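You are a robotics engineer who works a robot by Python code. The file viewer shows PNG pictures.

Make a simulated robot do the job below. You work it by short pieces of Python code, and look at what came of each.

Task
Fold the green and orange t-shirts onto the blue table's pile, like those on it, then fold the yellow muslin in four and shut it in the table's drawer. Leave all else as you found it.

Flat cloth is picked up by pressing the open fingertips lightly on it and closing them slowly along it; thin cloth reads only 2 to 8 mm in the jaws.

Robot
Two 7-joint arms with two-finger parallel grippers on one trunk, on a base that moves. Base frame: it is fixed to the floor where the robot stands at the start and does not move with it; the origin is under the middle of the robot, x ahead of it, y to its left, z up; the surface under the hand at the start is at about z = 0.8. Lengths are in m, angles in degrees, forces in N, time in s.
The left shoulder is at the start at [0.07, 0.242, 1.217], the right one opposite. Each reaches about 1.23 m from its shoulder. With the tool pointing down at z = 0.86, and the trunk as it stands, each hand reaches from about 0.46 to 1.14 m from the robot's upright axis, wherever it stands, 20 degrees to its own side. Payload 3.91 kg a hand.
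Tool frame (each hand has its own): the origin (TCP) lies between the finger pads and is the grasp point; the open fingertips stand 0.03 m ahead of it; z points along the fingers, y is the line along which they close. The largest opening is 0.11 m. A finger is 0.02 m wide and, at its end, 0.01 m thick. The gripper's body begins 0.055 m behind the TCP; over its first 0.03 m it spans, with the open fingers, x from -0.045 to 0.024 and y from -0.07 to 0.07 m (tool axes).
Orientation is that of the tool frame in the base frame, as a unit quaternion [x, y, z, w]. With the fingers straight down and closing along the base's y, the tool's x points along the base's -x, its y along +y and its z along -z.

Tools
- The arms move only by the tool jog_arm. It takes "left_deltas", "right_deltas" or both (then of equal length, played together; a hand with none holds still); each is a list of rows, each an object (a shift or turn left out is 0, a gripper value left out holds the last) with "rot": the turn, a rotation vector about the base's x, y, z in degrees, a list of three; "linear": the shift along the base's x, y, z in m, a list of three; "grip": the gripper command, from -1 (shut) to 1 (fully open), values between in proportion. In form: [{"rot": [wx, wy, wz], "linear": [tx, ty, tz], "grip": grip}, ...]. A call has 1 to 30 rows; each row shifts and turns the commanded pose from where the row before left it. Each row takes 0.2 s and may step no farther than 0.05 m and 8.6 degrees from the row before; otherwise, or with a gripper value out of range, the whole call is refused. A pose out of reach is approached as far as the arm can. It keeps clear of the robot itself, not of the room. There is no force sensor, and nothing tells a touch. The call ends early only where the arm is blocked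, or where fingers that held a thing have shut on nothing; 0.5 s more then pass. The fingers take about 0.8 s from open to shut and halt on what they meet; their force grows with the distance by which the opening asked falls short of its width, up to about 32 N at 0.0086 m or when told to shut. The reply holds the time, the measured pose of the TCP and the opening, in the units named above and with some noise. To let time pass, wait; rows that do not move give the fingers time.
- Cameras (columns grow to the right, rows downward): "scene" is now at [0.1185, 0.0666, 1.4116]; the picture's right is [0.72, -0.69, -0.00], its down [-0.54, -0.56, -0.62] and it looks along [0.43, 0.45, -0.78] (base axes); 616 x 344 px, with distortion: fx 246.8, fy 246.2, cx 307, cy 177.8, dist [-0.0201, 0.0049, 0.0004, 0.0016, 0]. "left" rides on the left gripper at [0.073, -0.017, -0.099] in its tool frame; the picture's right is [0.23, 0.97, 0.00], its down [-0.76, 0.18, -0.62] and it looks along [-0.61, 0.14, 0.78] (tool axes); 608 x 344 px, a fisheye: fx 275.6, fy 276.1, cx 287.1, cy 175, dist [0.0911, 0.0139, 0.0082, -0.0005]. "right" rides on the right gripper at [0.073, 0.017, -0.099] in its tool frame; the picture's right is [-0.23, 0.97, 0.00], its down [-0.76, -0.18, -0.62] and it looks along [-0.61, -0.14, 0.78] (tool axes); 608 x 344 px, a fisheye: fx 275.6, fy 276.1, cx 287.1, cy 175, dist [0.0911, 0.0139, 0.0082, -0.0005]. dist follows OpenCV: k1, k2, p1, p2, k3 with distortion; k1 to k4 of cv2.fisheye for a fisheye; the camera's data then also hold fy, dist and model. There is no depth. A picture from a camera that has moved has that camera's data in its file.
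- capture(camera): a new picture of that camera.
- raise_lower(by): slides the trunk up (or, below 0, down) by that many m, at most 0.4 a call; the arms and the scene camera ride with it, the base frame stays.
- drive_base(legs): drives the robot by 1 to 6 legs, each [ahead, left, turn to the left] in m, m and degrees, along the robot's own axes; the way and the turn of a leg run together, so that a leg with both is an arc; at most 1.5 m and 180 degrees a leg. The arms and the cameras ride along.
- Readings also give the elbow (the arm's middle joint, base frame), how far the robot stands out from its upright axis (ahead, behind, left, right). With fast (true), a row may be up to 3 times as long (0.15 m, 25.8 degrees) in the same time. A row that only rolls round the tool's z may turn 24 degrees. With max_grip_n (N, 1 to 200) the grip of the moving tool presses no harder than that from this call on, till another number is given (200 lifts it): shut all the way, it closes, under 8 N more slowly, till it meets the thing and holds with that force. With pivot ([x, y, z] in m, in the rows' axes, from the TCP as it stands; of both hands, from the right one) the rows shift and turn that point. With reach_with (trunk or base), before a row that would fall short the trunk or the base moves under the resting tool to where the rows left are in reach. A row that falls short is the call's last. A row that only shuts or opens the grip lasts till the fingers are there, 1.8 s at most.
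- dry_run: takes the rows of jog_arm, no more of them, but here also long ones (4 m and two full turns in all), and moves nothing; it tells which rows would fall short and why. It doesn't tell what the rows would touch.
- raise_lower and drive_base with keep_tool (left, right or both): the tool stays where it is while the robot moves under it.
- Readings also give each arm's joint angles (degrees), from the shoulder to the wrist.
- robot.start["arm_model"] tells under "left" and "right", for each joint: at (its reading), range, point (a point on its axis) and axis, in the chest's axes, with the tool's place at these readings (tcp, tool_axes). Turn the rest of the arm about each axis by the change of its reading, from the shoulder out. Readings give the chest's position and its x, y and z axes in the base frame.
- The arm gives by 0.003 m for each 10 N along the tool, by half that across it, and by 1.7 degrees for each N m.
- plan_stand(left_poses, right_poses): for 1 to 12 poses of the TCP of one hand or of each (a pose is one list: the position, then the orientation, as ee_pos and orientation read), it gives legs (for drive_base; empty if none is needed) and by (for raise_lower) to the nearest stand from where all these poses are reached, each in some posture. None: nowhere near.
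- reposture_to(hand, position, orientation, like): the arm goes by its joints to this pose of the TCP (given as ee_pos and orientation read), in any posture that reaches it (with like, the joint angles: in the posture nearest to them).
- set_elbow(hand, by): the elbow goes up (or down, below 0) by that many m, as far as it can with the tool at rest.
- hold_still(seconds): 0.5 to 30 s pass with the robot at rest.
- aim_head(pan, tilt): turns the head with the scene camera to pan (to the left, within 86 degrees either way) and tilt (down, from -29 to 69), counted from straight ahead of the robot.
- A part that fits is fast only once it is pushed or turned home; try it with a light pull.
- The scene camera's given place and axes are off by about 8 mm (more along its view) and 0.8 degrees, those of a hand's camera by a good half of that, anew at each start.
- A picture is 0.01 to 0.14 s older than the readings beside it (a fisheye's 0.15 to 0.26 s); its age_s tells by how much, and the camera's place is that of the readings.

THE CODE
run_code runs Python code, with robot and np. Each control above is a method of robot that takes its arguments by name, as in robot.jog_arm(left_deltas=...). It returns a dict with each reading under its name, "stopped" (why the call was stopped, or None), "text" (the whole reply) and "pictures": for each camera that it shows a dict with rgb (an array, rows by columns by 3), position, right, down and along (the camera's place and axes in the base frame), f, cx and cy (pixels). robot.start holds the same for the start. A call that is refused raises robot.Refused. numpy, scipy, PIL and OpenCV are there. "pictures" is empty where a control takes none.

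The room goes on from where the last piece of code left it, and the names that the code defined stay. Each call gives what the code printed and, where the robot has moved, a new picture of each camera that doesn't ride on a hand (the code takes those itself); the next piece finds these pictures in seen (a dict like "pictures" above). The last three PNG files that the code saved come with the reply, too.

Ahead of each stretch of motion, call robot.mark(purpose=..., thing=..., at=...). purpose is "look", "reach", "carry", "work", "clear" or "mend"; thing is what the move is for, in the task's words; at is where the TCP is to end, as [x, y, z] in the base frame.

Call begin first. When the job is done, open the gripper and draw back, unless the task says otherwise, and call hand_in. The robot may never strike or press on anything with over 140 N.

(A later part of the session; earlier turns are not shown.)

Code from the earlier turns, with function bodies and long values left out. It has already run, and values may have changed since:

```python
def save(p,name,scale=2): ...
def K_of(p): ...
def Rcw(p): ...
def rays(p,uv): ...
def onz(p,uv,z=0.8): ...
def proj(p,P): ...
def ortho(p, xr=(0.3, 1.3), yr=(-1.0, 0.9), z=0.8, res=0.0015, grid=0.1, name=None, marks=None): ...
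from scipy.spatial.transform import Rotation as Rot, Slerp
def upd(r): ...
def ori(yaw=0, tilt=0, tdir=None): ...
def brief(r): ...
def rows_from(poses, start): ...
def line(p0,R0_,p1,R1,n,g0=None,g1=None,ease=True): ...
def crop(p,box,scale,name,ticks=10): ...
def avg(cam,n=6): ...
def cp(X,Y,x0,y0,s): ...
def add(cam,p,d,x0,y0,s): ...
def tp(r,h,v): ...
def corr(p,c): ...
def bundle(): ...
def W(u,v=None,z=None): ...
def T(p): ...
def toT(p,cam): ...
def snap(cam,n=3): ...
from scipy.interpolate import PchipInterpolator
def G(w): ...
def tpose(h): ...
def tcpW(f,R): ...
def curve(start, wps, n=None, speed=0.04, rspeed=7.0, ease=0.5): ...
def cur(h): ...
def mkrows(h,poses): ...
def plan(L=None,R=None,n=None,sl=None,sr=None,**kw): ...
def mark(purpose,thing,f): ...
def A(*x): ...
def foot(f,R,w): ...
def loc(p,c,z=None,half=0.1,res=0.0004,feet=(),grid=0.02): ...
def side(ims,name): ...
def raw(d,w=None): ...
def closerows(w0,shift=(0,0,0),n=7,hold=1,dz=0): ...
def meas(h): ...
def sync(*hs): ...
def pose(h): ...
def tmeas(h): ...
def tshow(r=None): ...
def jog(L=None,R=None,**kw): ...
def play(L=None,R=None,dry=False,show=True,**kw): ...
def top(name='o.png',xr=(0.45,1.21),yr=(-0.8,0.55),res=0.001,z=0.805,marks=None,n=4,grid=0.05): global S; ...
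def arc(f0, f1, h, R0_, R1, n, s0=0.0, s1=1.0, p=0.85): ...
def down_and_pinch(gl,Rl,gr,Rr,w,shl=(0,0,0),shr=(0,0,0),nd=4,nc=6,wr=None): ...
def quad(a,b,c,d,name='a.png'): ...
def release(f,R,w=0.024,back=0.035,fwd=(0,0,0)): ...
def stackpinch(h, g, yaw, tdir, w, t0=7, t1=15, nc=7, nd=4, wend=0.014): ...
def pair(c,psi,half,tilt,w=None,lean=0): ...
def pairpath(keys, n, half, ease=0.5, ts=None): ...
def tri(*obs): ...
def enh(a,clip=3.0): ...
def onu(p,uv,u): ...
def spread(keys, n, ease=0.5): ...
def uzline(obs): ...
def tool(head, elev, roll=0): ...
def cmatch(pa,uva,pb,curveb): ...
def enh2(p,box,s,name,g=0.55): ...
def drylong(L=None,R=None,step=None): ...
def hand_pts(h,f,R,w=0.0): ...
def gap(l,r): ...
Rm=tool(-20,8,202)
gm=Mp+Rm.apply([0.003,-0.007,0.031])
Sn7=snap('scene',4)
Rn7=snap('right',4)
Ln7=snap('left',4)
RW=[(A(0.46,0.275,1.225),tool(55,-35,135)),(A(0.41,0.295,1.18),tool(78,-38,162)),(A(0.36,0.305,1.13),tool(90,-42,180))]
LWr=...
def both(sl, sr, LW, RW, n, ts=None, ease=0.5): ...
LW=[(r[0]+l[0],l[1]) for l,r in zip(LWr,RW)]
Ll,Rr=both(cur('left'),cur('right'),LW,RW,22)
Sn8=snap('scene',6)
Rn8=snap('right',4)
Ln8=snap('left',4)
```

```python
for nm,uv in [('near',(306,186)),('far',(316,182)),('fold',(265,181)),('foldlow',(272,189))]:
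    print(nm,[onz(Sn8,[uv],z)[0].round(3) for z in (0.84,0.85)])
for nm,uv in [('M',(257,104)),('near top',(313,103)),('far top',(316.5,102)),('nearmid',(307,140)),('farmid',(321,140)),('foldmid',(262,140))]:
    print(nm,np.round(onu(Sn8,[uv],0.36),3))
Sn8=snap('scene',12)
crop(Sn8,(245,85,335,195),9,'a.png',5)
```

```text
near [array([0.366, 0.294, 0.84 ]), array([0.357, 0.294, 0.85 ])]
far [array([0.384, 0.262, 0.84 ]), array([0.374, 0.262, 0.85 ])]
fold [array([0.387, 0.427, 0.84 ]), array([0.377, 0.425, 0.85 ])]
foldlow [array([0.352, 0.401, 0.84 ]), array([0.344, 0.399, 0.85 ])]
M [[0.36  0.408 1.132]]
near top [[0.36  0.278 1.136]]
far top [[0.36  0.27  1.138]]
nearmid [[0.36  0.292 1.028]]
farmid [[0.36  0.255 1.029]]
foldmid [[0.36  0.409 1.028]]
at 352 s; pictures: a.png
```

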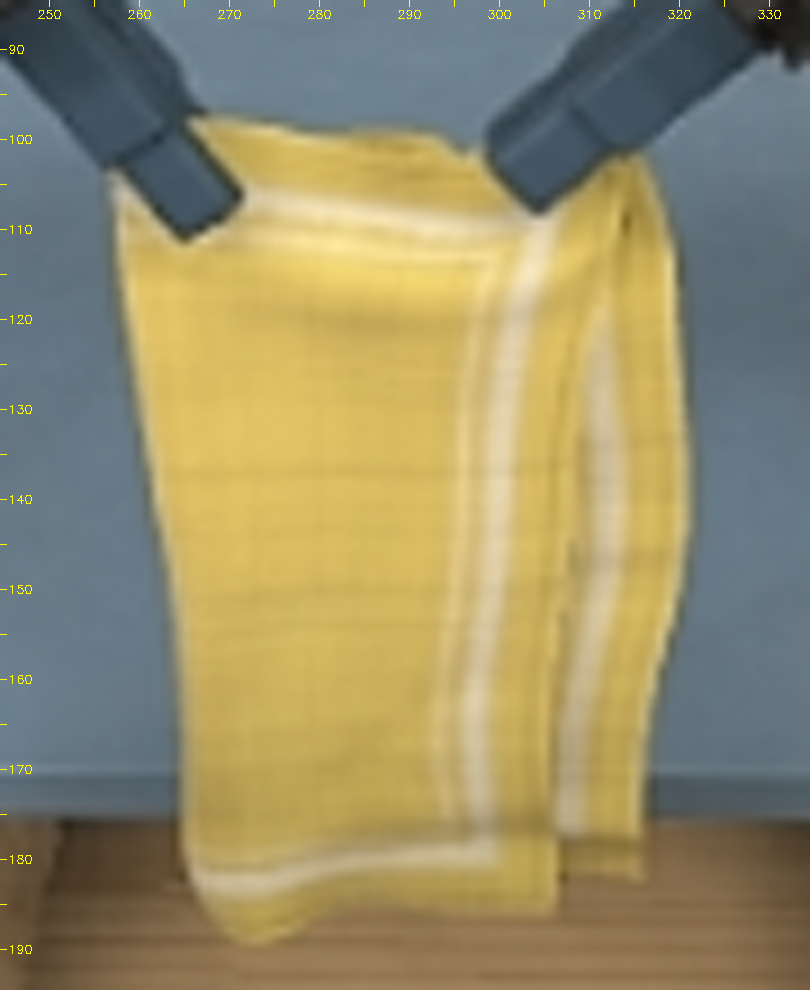

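```python
fr=A(0.36,0.305,1.13)
Rl3=tool(-90,-32,180);fl3=fr+A(0.004,0.064,-0.040)
Ll,Rr=both(cur('left'),cur('right'),[(fl3,Rl3)],[(fr,tool(90,-35,180))],6)
Ll+=[(fl3,Rl3,0.014),(fl3+Rl3.apply([0,0,0.004]),Rl3,0.026),(fl3+Rl3.apply([0,0,0.007]),Rl3,0.034)]
if play(Ll,Rr,dry=True):
    mark('mend','yellow muslin, even out the two layers',fl3)
    play(Ll,Rr)
    Sn9=snap('scene',8);Rn9=snap('right',4);Ln9=snap('left',4)
    crop(Sn9,(235,80,355,210),7,'a.png',5);crop(Rn9,(180,0,400,240),4,'b.png',10);crop(Ln9,(180,0,400,240),4,'c.png',10)
```

```text
dry 9 every row is in reach
t 355.2 stopped None
  left tip [0.3633 0.3633 1.0873] off mm [-0.7  0.2  1. ] deg 0.2 z [ 0.   -0.85 -0.53] y [-1. -0.  0.] w 0.0343 q [91, 57, -92, 120, 127, -39, 134] elb [0.09 0.98 1.23]
  right tip [0.3601 0.3042 1.1299] off mm [ 0.1 -0.8 -0.1] deg 0.3 z [-0.    0.82 -0.57] y [ 1. -0. -0.] w 0.0022 q [91, 50, -87, 121, 116, -42, 151] elb [ 0.15 -0.34  1.23]
at 355 s; pictures: scene, a.png, b.png, c.png
```

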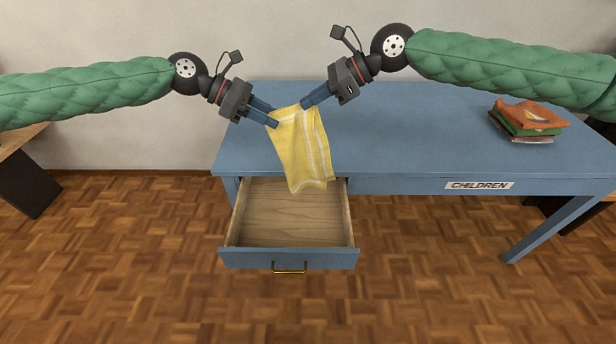

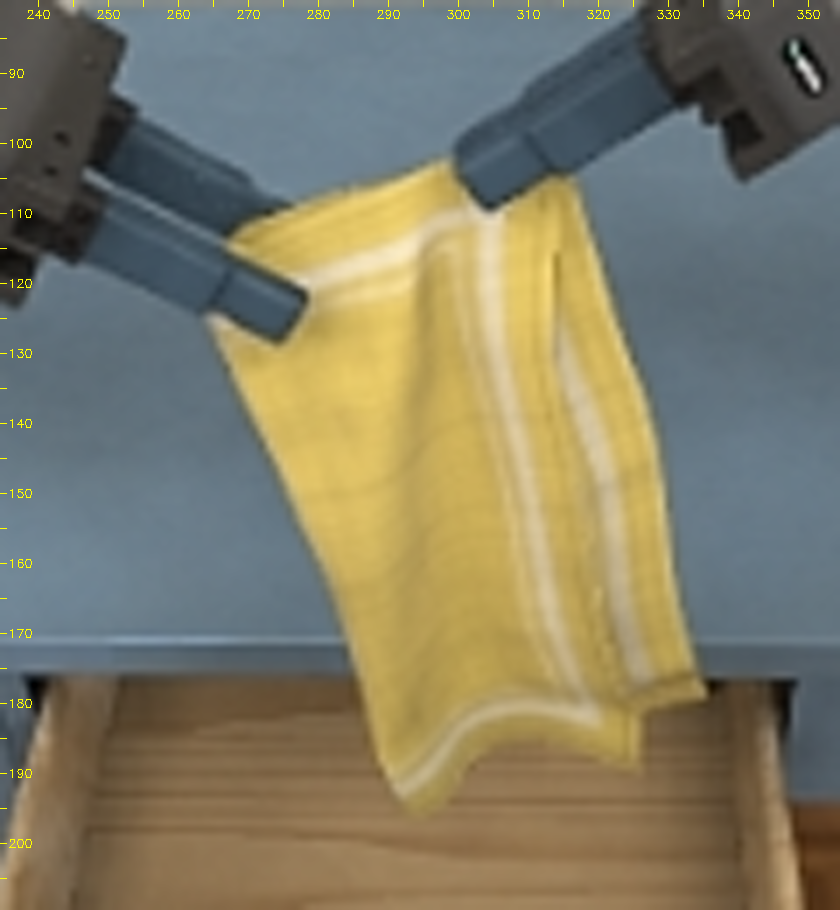

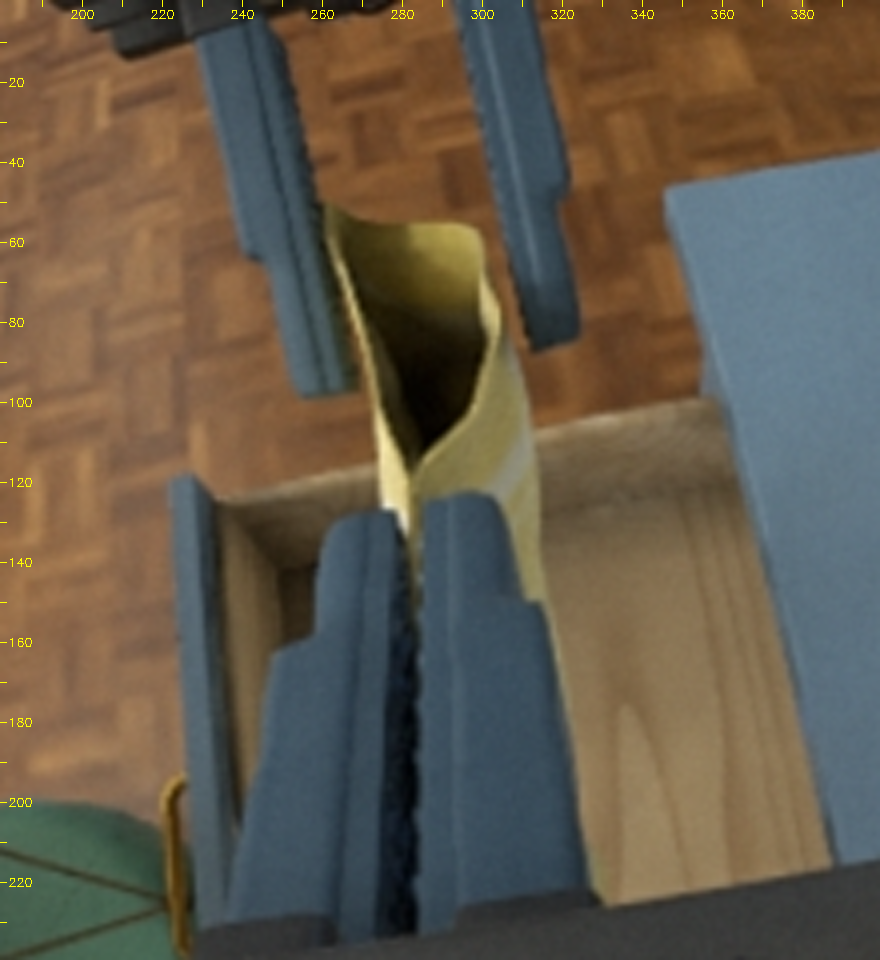

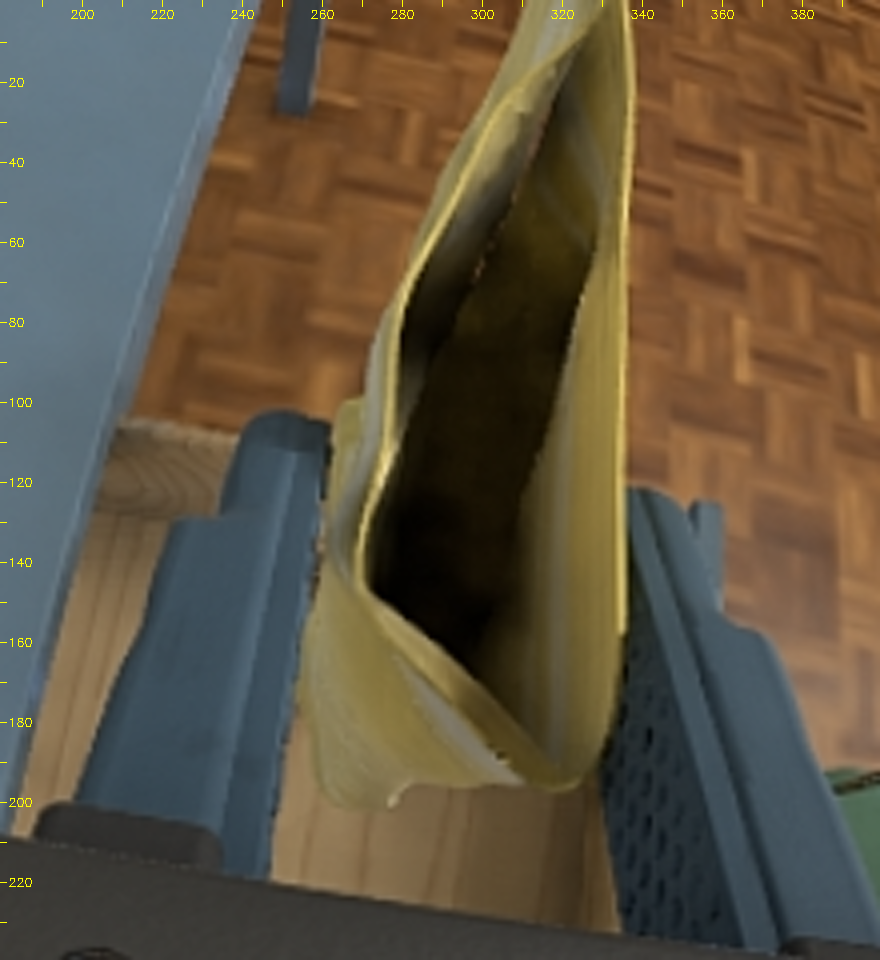

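```python
fl,Rl,_=cur('left')
Lfar=[(328,5),(305,25),(290,50),(280,75),(277,110),(270,140),(272,150),(295,170),(318,194)]
Lnear=[(336,2),(336,60),(334,120),(334,155),(332,180),(322,196)]
def edge(Rpts,Lc,nm):
    out=[]
    for uv in Rpts:
        b=cmatch(Rn9,uv,Ln9,Lc);out.append(b[1]);print(nm,uv,b[0],b[1],b[2].round(0),'tool',Rl.inv().apply(b[1]-fl).round(3))
    return np.array(out)
Ef=edge([(284,116),(291,109),(297,103),(301,88),(299.5,70),(297,57),(283,55),(270,55)],Lfar,'far')
En=edge([(280,115),(275,105),(271,92),(266,70),(261,51)],Lnear,'near')
print(tri((Rn9,(261,51)),(Ln9,(322,196))),tri((Rn9,(297,57)),(Ln9,(270,147))))
print(np.linalg.norm(np.diff(Ef,axis=0),axis=1).round(3),np.linalg.norm(np.diff(En,axis=0),axis=1).round(3))
```

```text
far (284, 116) 0.0 [0.3618 0.3198 1.1292] [324.   8.] tool [0.059 0.002 0.014]
far (291, 109) 0.2 [0.366  0.3252 1.1262] [313.  18.] tool [ 0.054 -0.002  0.011]
far (297, 103) 0.0 [0.37   0.3311 1.1218] [301.  31.] tool [ 0.047 -0.006  0.008]
far (301, 88) 0.0 [0.3739 0.3444 1.1173] [287.  56.] tool [ 0.036 -0.01  -0.001]
far (299.5, 70) 0.0 [0.3753 0.3558 1.1215] [283.  68.] tool [ 0.034 -0.011 -0.012]
far (297, 57) 0.0 [0.3756 0.361  1.1286] [283.  66.] tool [ 0.037 -0.012 -0.021]
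far (283, 55) 0.0 [0.3687 0.3496 1.1463] [316.  15.] tool [ 0.058 -0.005 -0.02 ]
far (270, 55) 0.2 [0.3538 0.3955 1.0983] [310. 185.] tool [-0.007  0.01  -0.034]
near (280, 115) 2.6 [0.3589 0.3188 1.1334] [336.   2.] tool [0.063 0.005 0.013]
near (275, 105) 0.0 [0.3586 0.3237 1.1368] [336.   2.] tool [0.064 0.005 0.007]
near (271, 92) 0.0 [0.3566 0.3363 1.1319] [336.  30.] tool [ 0.053  0.007 -0.001]
near (266, 70) 0.0 [0.3543 0.3577 1.127 ] [335.  75.] tool [ 0.037  0.01  -0.017]
near (261, 51) 0.0 [0.3512 0.3818 1.1198] [334. 137.] tool [ 0.018  0.013 -0.034]
(array([0.3479, 0.4   , 1.1005]), [0.5, 0.5]) (array([0.3743, 0.3832, 1.1027]), [0.5, 0.5])
[0.007 0.008 0.015 0.012 0.009 0.022 0.068] [0.006 0.014 0.022 0.025]
at 355 s; pictures: none, as the robot has not moved
```

```python
Rl4=tool(-120,-32,180);fl4=A(0.356,0.358,1.089)
Ll=curve(cur('left'),[(fl4,Rl4,0.044)],5)
print([round(gap(a,cur('right')),3) for a in Ll])
if play(Ll,None,dry=True):
    mark('mend','yellow muslin, even out the two layers',fl4)
    play(Ll,None)
    Sn9=snap('scene',8);Rn9=snap('right',4);Ln9=snap('left',4)
    crop(Sn9,(235,80,355,210),7,'a.png',5);crop(Rn9,(180,0,400,240),4,'b.png',10);crop(Ln9,(180,0,400,240),4,'c.png',10)
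```

```text
[0.064, 0.059, 0.054, 0.05, 0.046]
dry 5 every row is in reach
t 356.7 stopped None
  left tip [0.3549 0.3575 1.0895] off mm [-1.1 -0.5  0.5] deg 0.5 z [-0.43 -0.74 -0.52] y [-0.87  0.5   0.  ] w 0.0442 q [86, 49, -86, 109, 142, -67, 108] elb [0.15 0.93 1.2 ]
  right tip [0.3599 0.3032 1.1301] off mm [-0.1 -1.8  0.1] deg 0.3 z [-0.    0.82 -0.57] y [ 1. -0. -0.] w 0.0022 q [92, 51, -87, 121, 116, -42, 151] elb [ 0.15 -0.34  1.23]
at 358 s; pictures: scene, a.png, b.png, c.png
```

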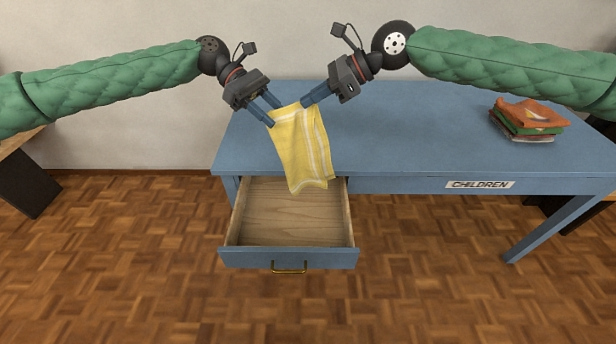

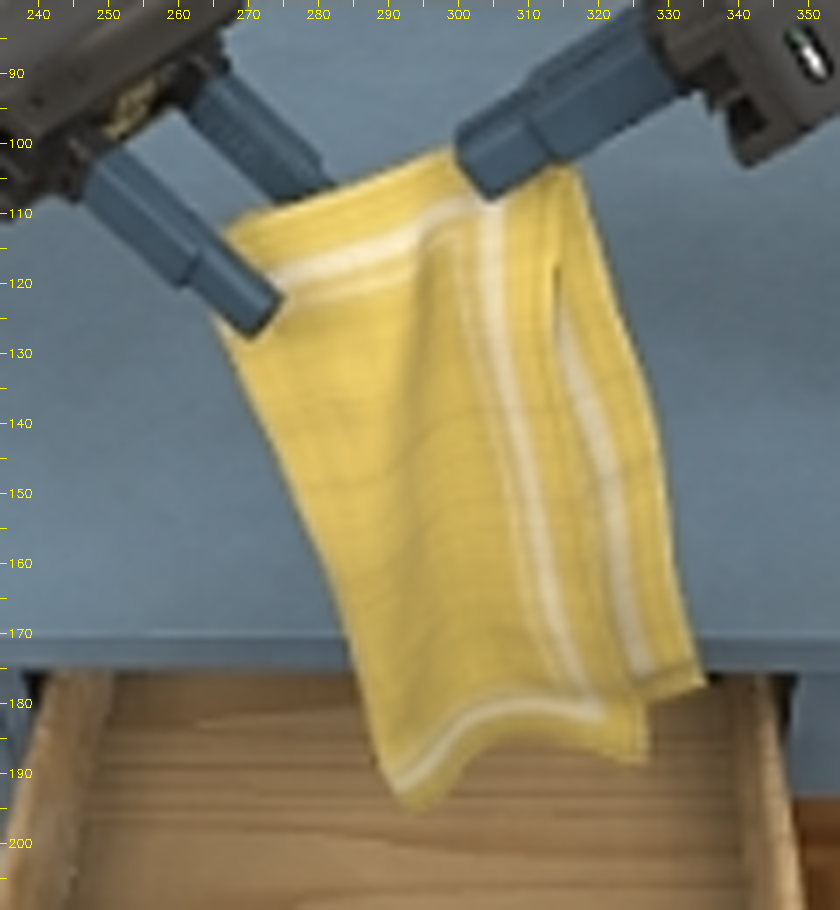

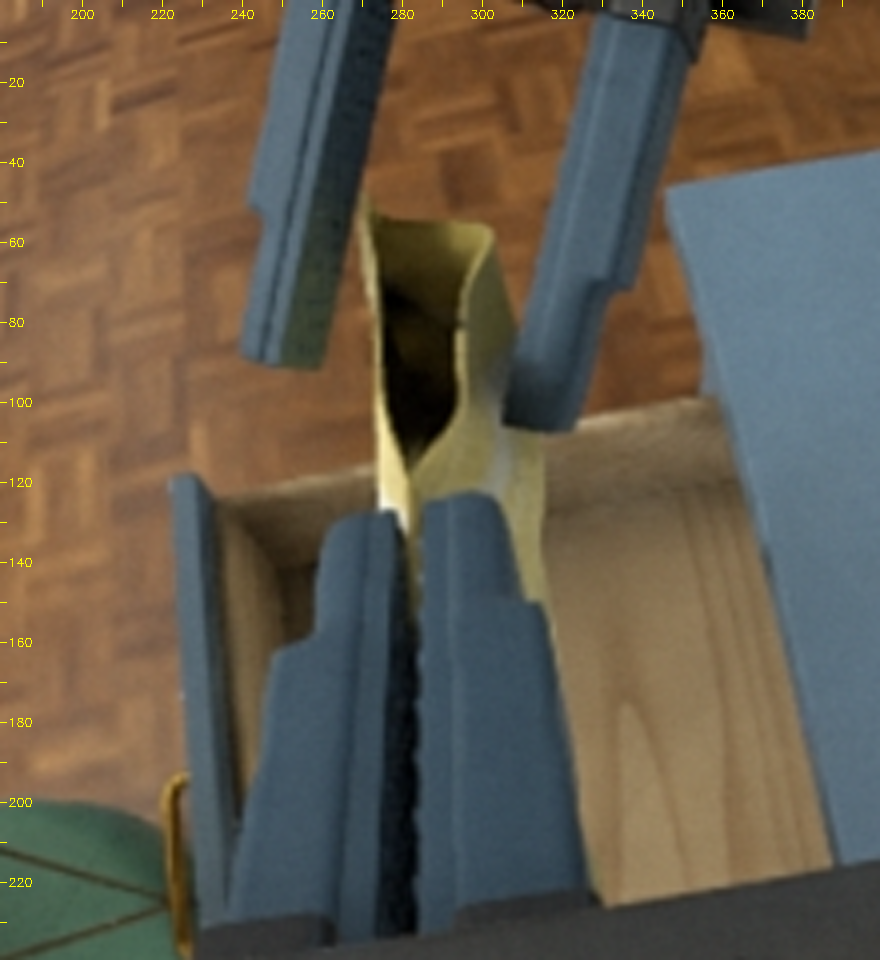

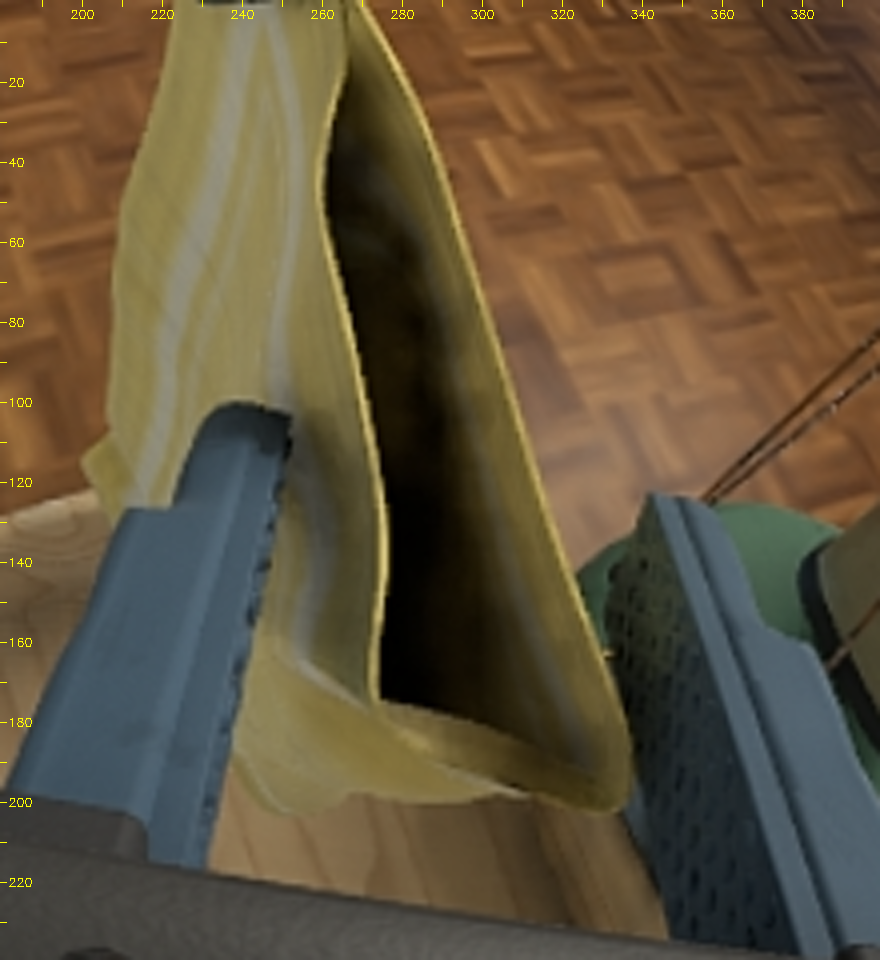

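```python
play([(fl4,Rl4,w) for w in (0.034,0.024,0.014)],None)
Sn9=snap('scene',8);Rn9=snap('right',4);Ln9=snap('left',4)
crop(Sn9,(235,80,355,210),7,'a.png',5);crop(Rn9,(180,0,400,240),4,'b.png',10);crop(Ln9,(180,0,400,240),4,'c.png',10)
```

```text
t 368.9 stopped None
  left tip [0.3545 0.3579 1.0895] off mm [-1.5 -0.1  0.5] deg 0.3 z [-0.42 -0.74 -0.53] y [-0.87  0.5  -0.  ] w 0.0143 q [86, 49, -86, 109, 142, -67, 108] elb [0.15 0.93 1.2 ]
  right tip [0.3597 0.3032 1.1302] off mm [-0.3 -1.8  0.2] deg 0.3 z [-0.    0.82 -0.57] y [ 1. -0. -0.] w 0.0022 q [92, 50, -87, 121, 116, -42, 151] elb [ 0.15 -0.34  1.23]
at 369 s; pictures: scene, a.png, b.png, c.png
```

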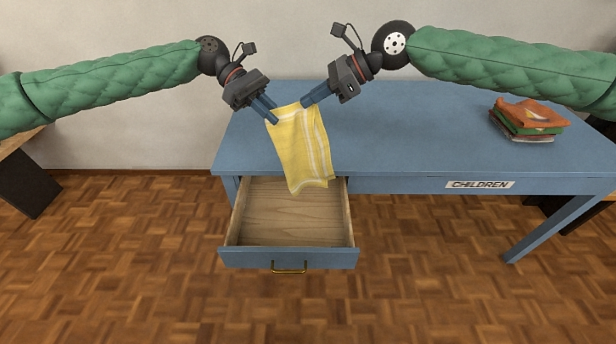

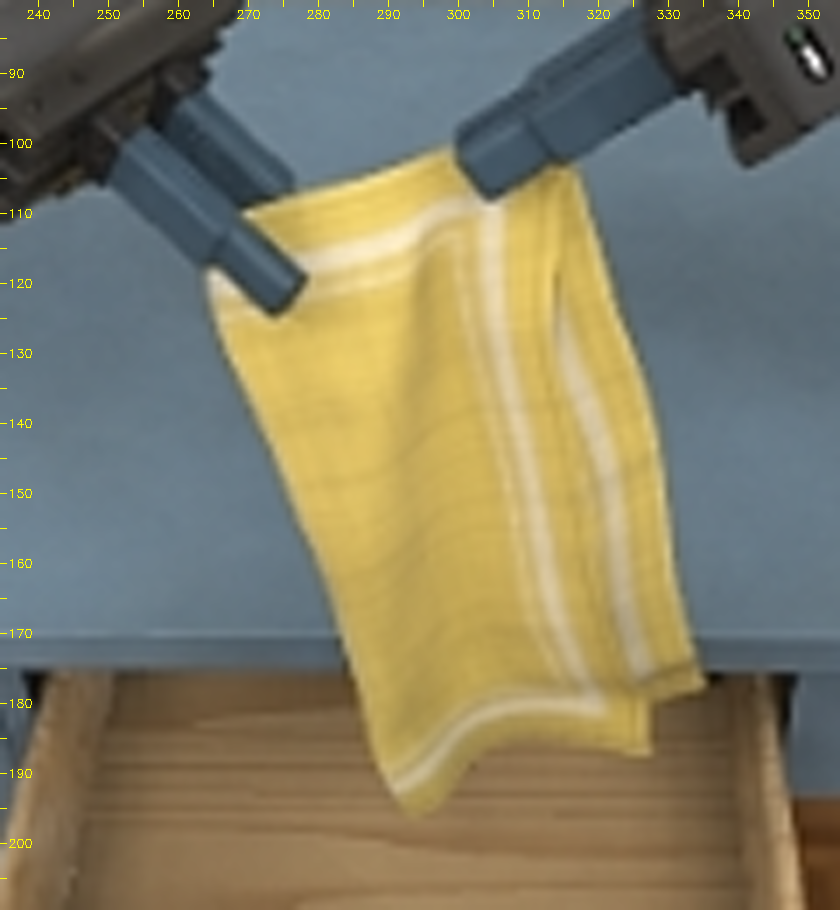

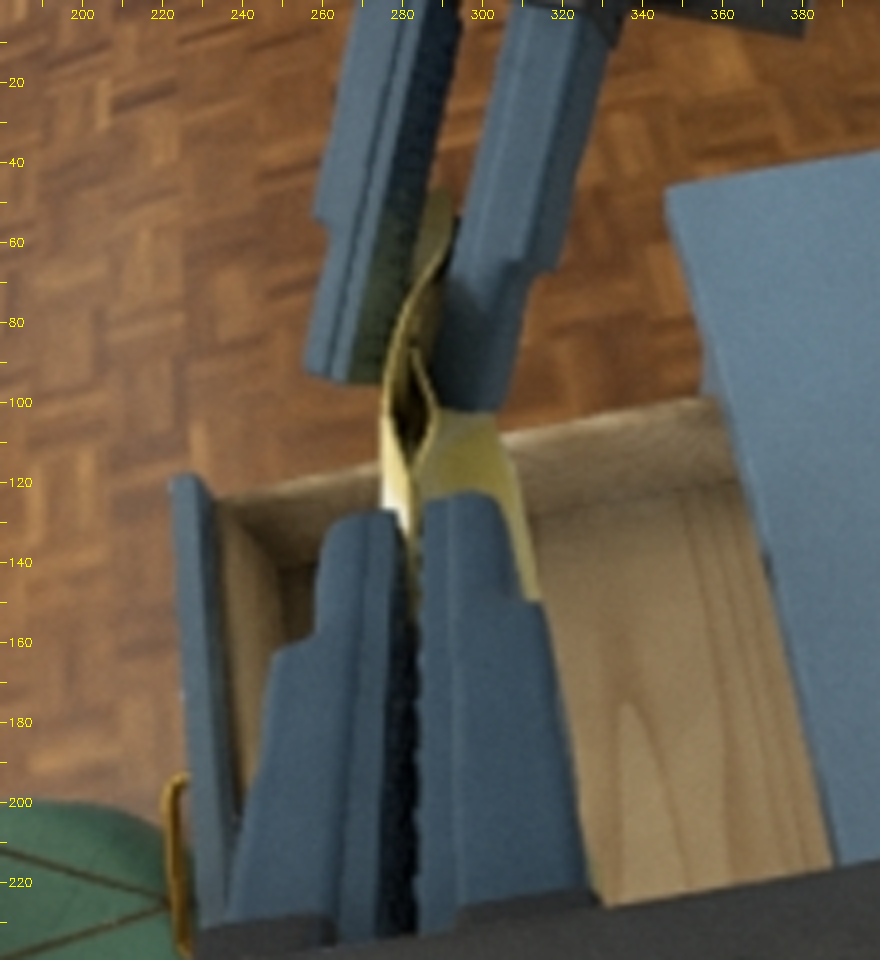

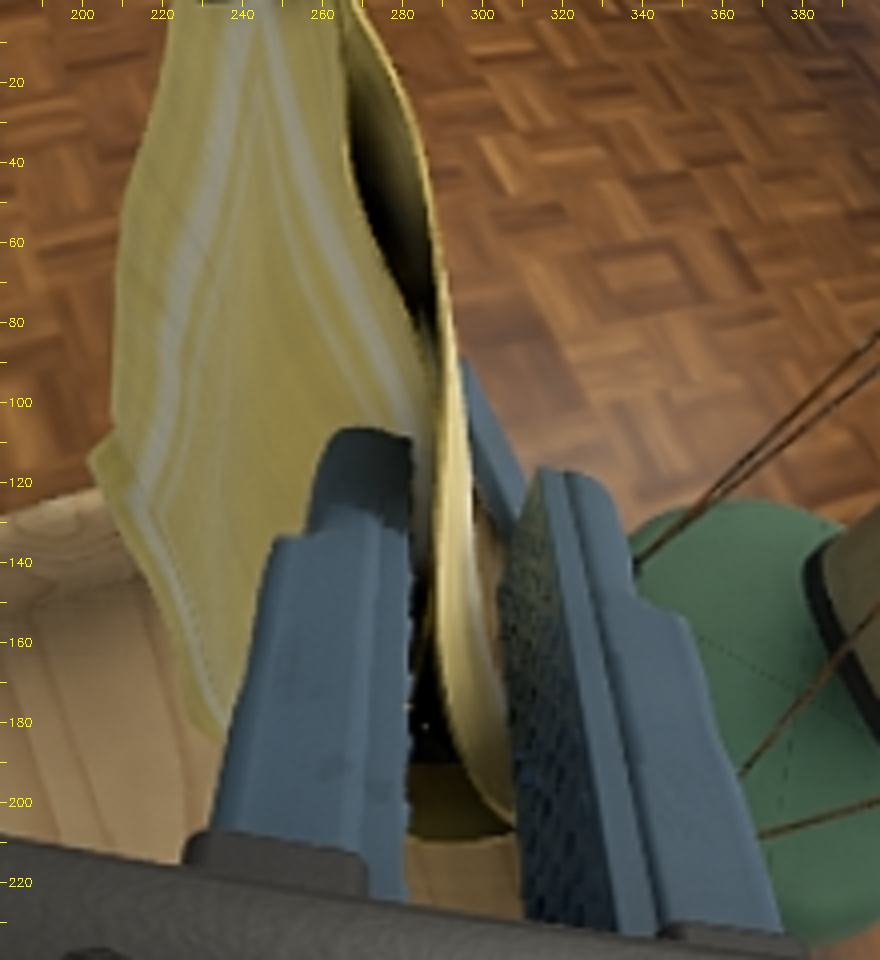

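```python
Ll=[(fl4,Rl4,0.006),(fl4,Rl4,0.0),(fl4,Rl4,0.0)]
fr2=A(0.33,0.308,1.09)
a,b=both((fl4,Rl4,0),cur('right'),[(fr2+A(0,0.064,-0.019),tool(-90,-54,180))],[(fr2,tool(90,-38,180))],7)
Rr=[cur('right')[:2]+(None,)]*3+b;Ll+=a
print([round(gap(x,y),3) for x,y in zip(Ll,Rr)])
if play(Ll,Rr,dry=True):
    mark('work','yellow muslin, spread the half-folded strip',fr2+A(0,0.032,-0.01))
    play(Ll,Rr)
    Sn8=snap('scene',8);Rn8=snap('right',4);Ln8=snap('left',4)
    crop(Sn8,(235,100,345,220),8,'a.png',5);crop(Rn8,(180,0,400,240),4,'b.png',10);crop(Ln8,(180,0,400,240),4,'c.png',10)
```

```text
[0.053, 0.055, 0.055, 0.054, 0.053, 0.053, 0.052, 0.052, 0.052, 0.053]
dry 10 every row is in reach
t 372.1 stopped None
  left tip [0.3289 0.3715 1.0713] off mm [-1.1 -0.5  0.3] deg 0.3 z [-0.   -0.59 -0.81] y [-1. -0.  0.] w 0.0022 q [102, 54, -100, 125, 110, -52, 154] elb [0.11 0.95 1.29]
  right tip [0.3294 0.3077 1.09  ] off mm [-0.6 -0.3  0. ] deg 0.4 z [-0.    0.79 -0.61] y [ 1.   -0.   -0.01] w 0.0022 q [92, 51, -91, 125, 110, -40, 156] elb [ 0.15 -0.34  1.23]
at 373 s; pictures: scene, a.png, b.png, c.png
```

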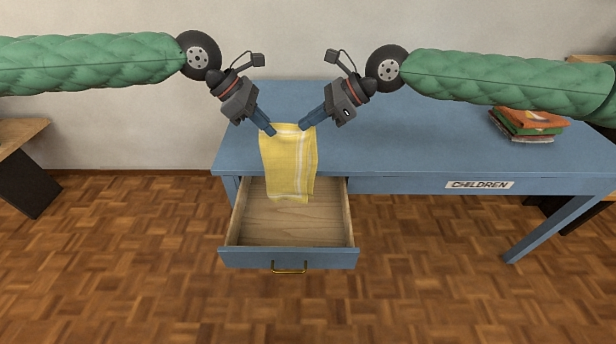

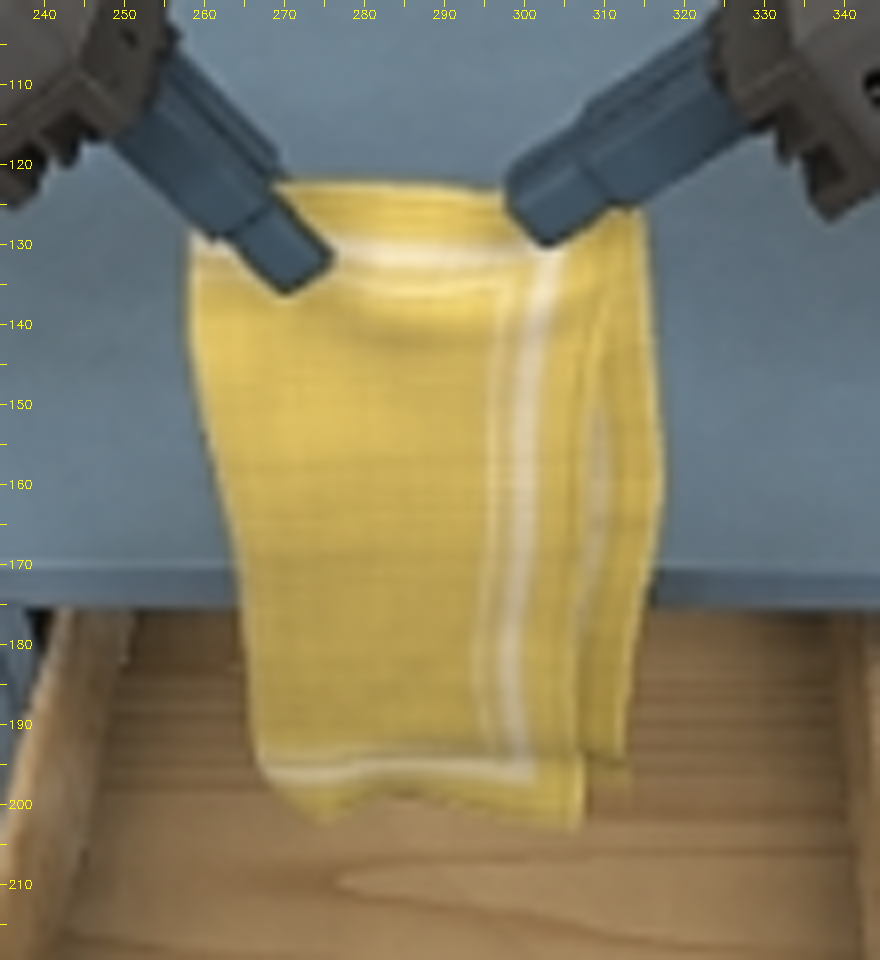

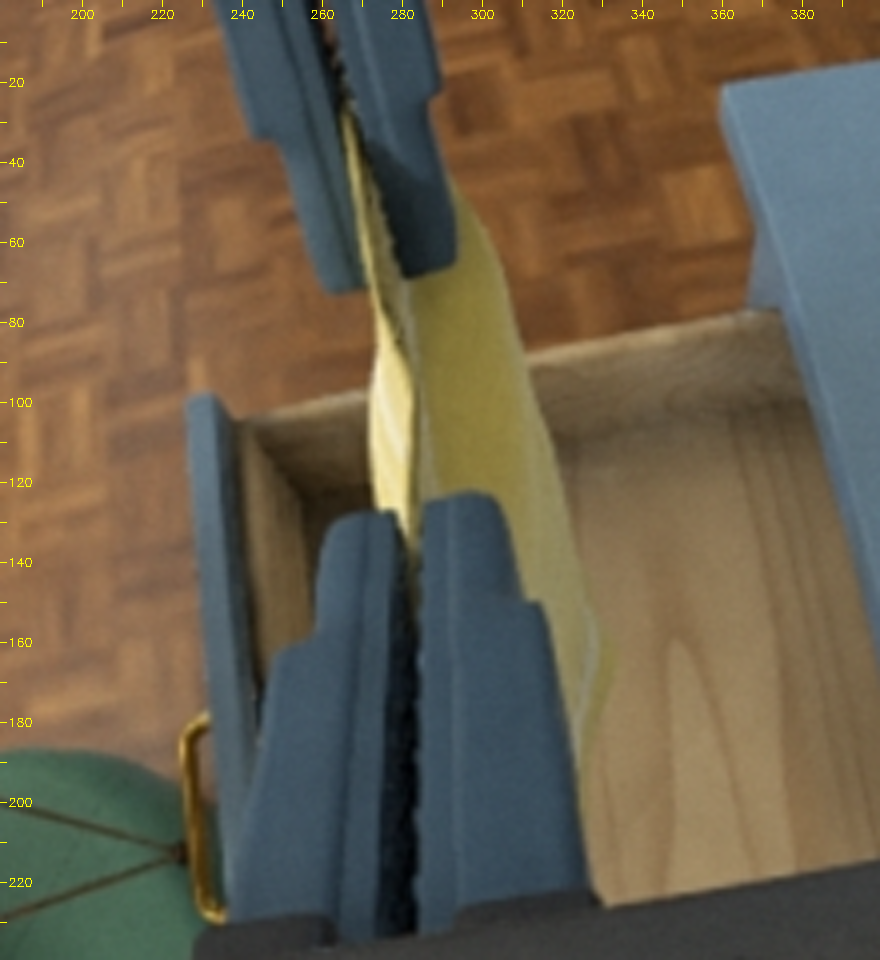

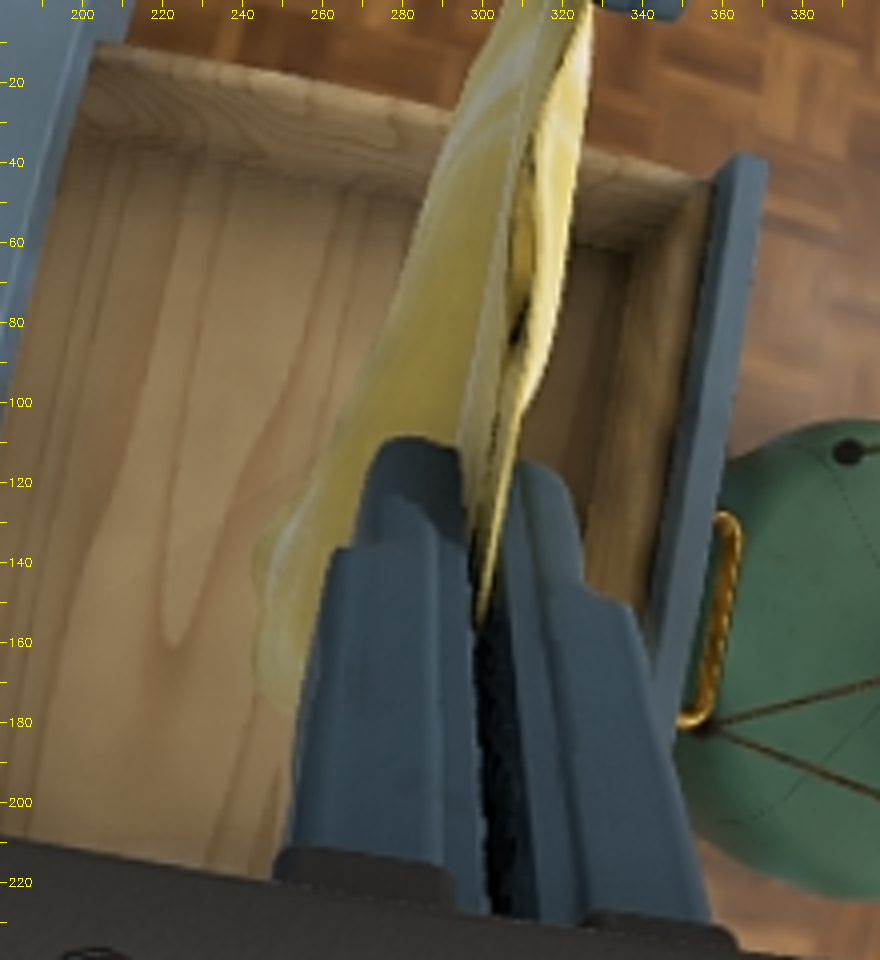

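```python
Sn8=snap('scene',10);Rn8=snap('right',10);Ln8=snap('left',10)
enh2(Rn8,(215,50,405,200),5,'b.png',0.6);enh2(Ln8,(170,0,390,130),5,'c.png',0.6);enh2(Sn8,(210,165,370,280),6,'a.png',0.7)
```

```text
at 373 s; pictures: b.png, c.png, a.png
```

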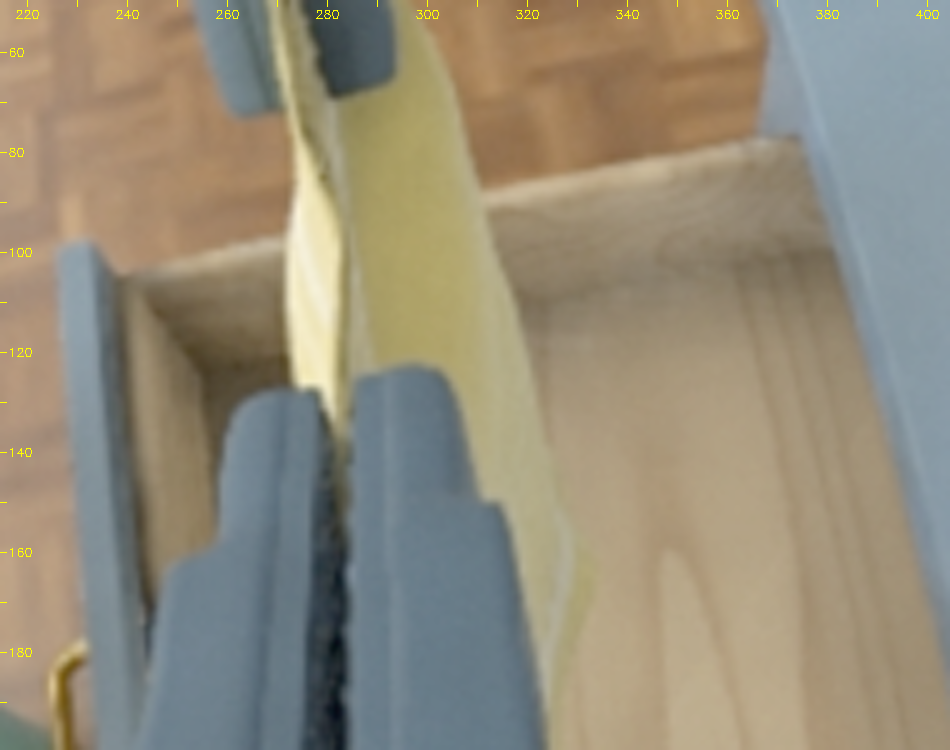

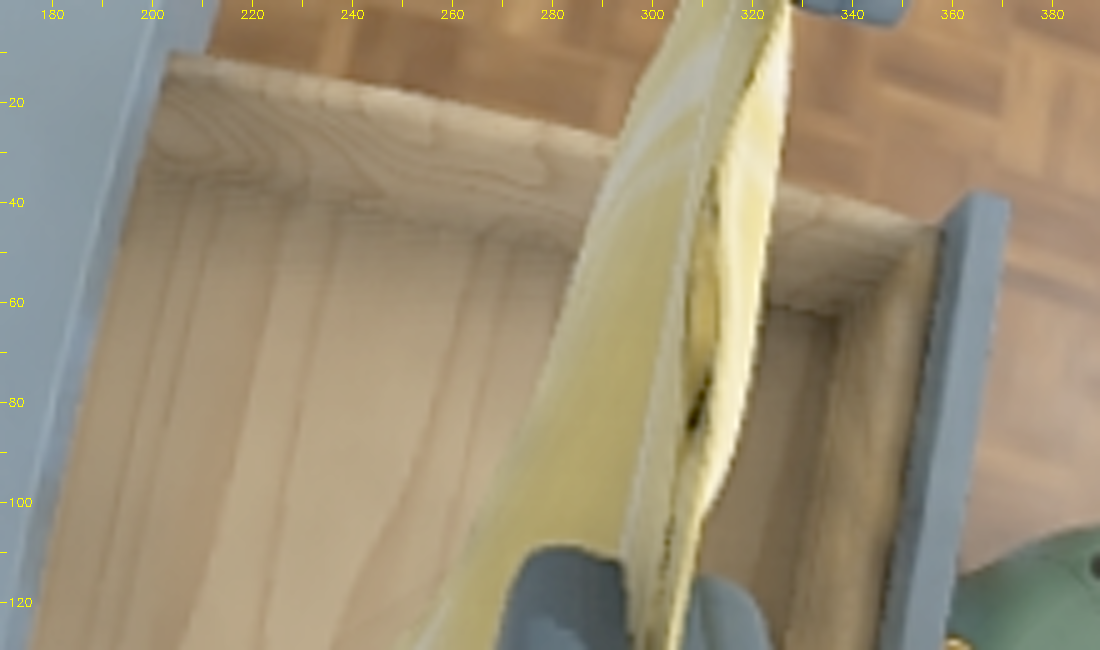

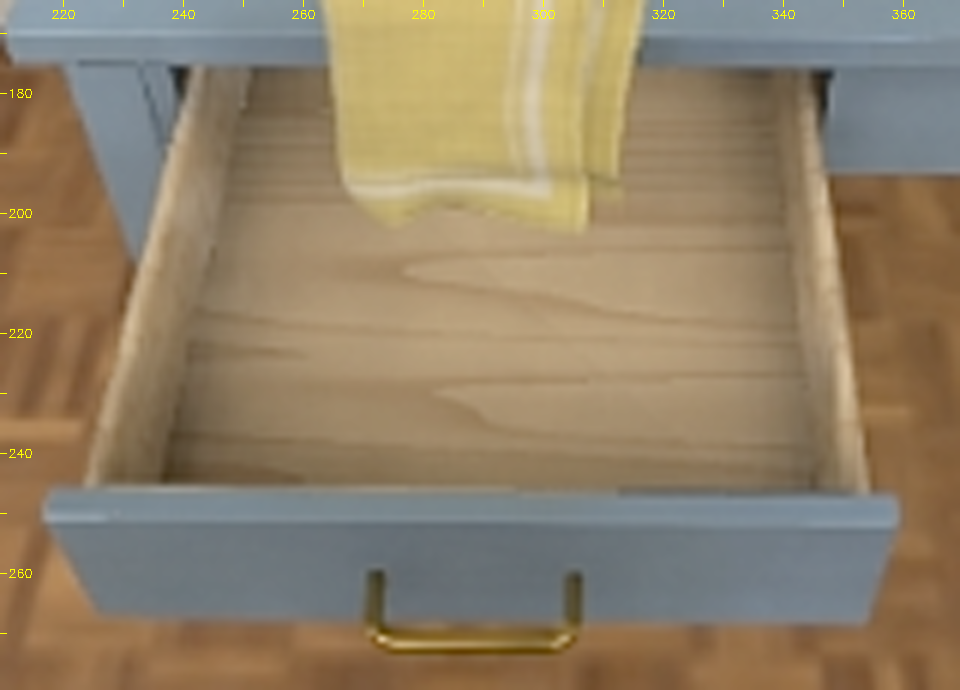

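```python
print('grain tip',tri((Sn8,(276,209.5)),(Rn8,(349,159)),(Ln8,(222,162))), tri((Rn8,(349,159)),(Ln8,(222,162))))
print('front top R corner',tri((Sn8,(359.5,251.5)),(Ln8,(371.5,39.5))),' L',tri((Sn8,(216.5,250.5)),(Rn8,(226,99))))
for z in (0.655,0.665,0.675):
    print(z,'scene L',onz(Sn8,[(250.5,180),(236.5,244)],z)[:,:2].round(3).tolist(),'R',onz(Sn8,[(338,180),(345,244)],z)[:,:2].round(3).tolist())
    print('   right cam',onz(Rn8,[(255,124),(378,100.5)],z)[:,:2].round(3).tolist(),'left cam',onz(Ln8,[(337,63),(205,35)],z)[:,:2].round(3).tolist())
print('rim',onz(Rn8,[(243,108),(370,79)],0.755).round(3),onz(Ln8,[(352,48),(206,13)],0.755).round(3))
for nm,uv in [('near',(307,203)),('far',(313,197.5)),('fold',(267,196)),('foldlow',(275,202))]:
    print(nm,[onz(Sn8,[uv],z)[0].round(3) for z in (0.80,0.81)])
print(np.round(onu(Sn8,[(258,130),(272,122.5),(296,123.5),(314.5,125)],0.329),3))
```

```text
grain tip (array([0.3999, 0.4072, 0.6666]), [1.0, 1.0, 0.8]) (array([0.4   , 0.4069, 0.6652]), [0.8, 0.8])
front top R corner (array([0.179 , 0.1388, 0.7671]), [0.4, 0.4])  L (array([0.1779, 0.5508, 0.7688]), [0.6, 0.6])
0.655 scene L [[0.563, 0.534], [0.261, 0.533]] R [[0.566, 0.158], [0.264, 0.159]]
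   right cam [[0.204, 0.536], [0.494, 0.533]] left cam [[0.207, 0.154], [0.49, 0.156]]
0.665 scene L [[0.554, 0.53], [0.255, 0.53]] R [[0.557, 0.16], [0.258, 0.16]]
   right cam [[0.206, 0.531], [0.492, 0.528]] left cam [[0.209, 0.158], [0.488, 0.16]]
0.675 scene L [[0.545, 0.527], [0.25, 0.527]] R [[0.547, 0.162], [0.253, 0.162]]
   right cam [[0.209, 0.526], [0.489, 0.523]] left cam [[0.212, 0.163], [0.485, 0.164]]
rim [[0.208 0.528 0.755]
 [0.466 0.533 0.755]] [[0.209 0.161 0.755]
 [0.473 0.157 0.755]]
near [array([0.329, 0.291, 0.8  ]), array([0.321, 0.291, 0.81 ])]
far [array([0.352, 0.271, 0.8  ]), array([0.344, 0.271, 0.81 ])]
fold [array([0.357, 0.422, 0.8  ]), array([0.349, 0.42 , 0.81 ])]
foldlow [array([0.332, 0.393, 0.8  ]), array([0.325, 0.392, 0.81 ])]
[[0.329 0.408 1.082]
 [0.329 0.373 1.104]
 [0.329 0.317 1.101]
 [0.329 0.274 1.097]]
at 373 s; pictures: none, as the robot has not moved
```

```python
BOX=[((0.177,0.137,0.63),(0.198,0.552,0.769)),((0.19,0.148,0.63),(0.209,0.542,0.757)),((0.19,0.147,0.63),(0.7,0.161,0.757)),((0.19,0.528,0.63),(0.7,0.543,0.757)),((0.473,-0.97,0.76),(1.2,0.64,0.802))]
def envgap(h,f,R,w=0.0):
    P=hand_pts(h,f,R,w);wr=np.array(f)+R.apply([0,0,-0.22]);out=[]
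    for lo,hi in BOX:
        d=lambda Q:np.linalg.norm(np.maximum(np.maximum(np.array(lo)-Q,Q-np.array(hi)),0),axis=-1)
        out.append(min(d(P).min(),d(wr)-0.052))
    return round(float(min(out)),3),round(float(P[:,2].min()-0.666),3)
def duo(u,z,phi=0,er=-38,el=-54,dv=0):
    Q=Rot.from_euler('y',-phi,degrees=True)
    fl=A(u,0.372+dv,z)
    return (fl,Q*tool(-90,el,180),None),(fl+Q.apply([0,-0.064,0.019]),Q*tool(90,er,180),None)
def duopath(wps,n,ts=None,ease=0.5,sl=None,sr=None):
    D=[duo(*w) for w in wps];sl=sl or cur('left');sr=sr or cur('right')
    if ts is None:
        P=np.array([sl[0]]+[d[0][0] for d in D]);ts=np.cumsum(np.linalg.norm(np.diff(P,axis=0),axis=1)+0.01)
    return both(sl,sr,[d[0] for d in D],[d[1] for d in D],n,ts,ease)
print(duo(0.34,0.68,25)[0][1].apply([0,0,1]))
La,Ra=duopath([(0.288,1.01),(0.273,0.957),(0.29,0.930),(0.34,0.907),(0.39,0.865),(0.44,0.816,3)],20)
Lb,Rb=duopath([(0.425,0.785,15,-40),(0.385,0.742,24,-43),(0.352,0.705,25,-46),(0.34,0.681,25,-46)],10,sl=La[-1][:2]+(0,),sr=Ra[-1][:2]+(0,))
for a,b in list(zip(La+Lb,Ra+Rb))[9::2]: print(a[0].round(3),envgap('left',*a[:2]),envgap('right',*b[:2]),round(gap(a,b),3))
play(La+Lb,Ra+Rb,dry=True)
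```

```text
[ 0.34190536 -0.58778525 -0.7332184 ]
[0.299 0.372 0.924] (0.174, 0.252) (0.189, 0.268) 0.053
[0.337 0.372 0.909] (0.161, 0.236) (0.157, 0.253) 0.053
[0.368 0.372 0.885] (0.122, 0.213) (0.124, 0.229) 0.053
[0.395 0.372 0.86 ] (0.085, 0.188) (0.095, 0.204) 0.053
[0.42  0.372 0.837] (0.052, 0.164) (0.063, 0.181) 0.053
[0.44  0.372 0.816] (0.024, 0.143) (0.034, 0.16) 0.053
[0.428 0.372 0.79 ] (0.032, 0.116) (0.037, 0.132) 0.052
[0.405 0.372 0.762] (0.029, 0.086) (0.028, 0.102) 0.052
[0.376 0.372 0.732] (0.051, 0.056) (0.034, 0.072) 0.052
[0.352 0.372 0.705] (0.037, 0.029) (0.025, 0.045) 0.051
[0.34  0.372 0.681] (0.022, 0.005) (0.015, 0.021) 0.051
dry 30 every row is in reach
at 373 s; pictures: scene
```

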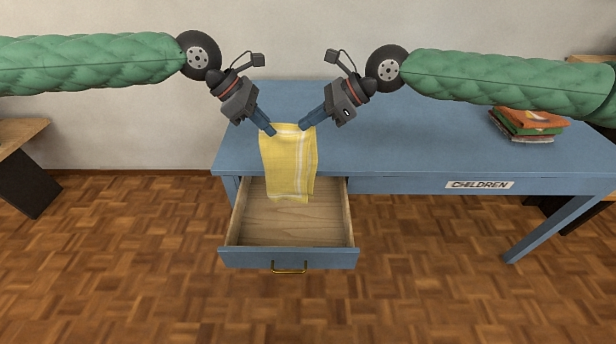

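```python
mark('carry','yellow muslin, lay the lower half in the drawer',A(0.44,0.34,0.82))
play(La[:14],Ra[:14])
Sn10=snap('scene',8);Rn10=snap('right',4);Ln10=snap('left',4)
crop(Sn10,(220,130,360,270),7,'a.png',5);crop(Rn10,(130,0,450,260),3,'b.png',10);crop(Ln10,(130,0,450,260),3,'c.png',10)
```

```text
t 376.2 stopped None
  left tip [0.3675 0.3707 0.8862] off mm [-0.7 -1.3  1. ] deg 0.2 z [-0.   -0.59 -0.81] y [-1.  0.  0.] w 0.0022 q [90, 50, -108, 117, 101, -42, 147] elb [0.14 0.93 1.21]
  right tip [0.3679 0.3069 0.904 ] off mm [-0.4 -1.1 -0.1] deg 0.4 z [-0.    0.79 -0.61] y [ 1.  0. -0.] w 0.0022 q [80, 48, -97, 116, 105, -32, 143] elb [ 0.16 -0.32  1.14]
at 377 s; pictures: scene, a.png, b.png, c.png
```

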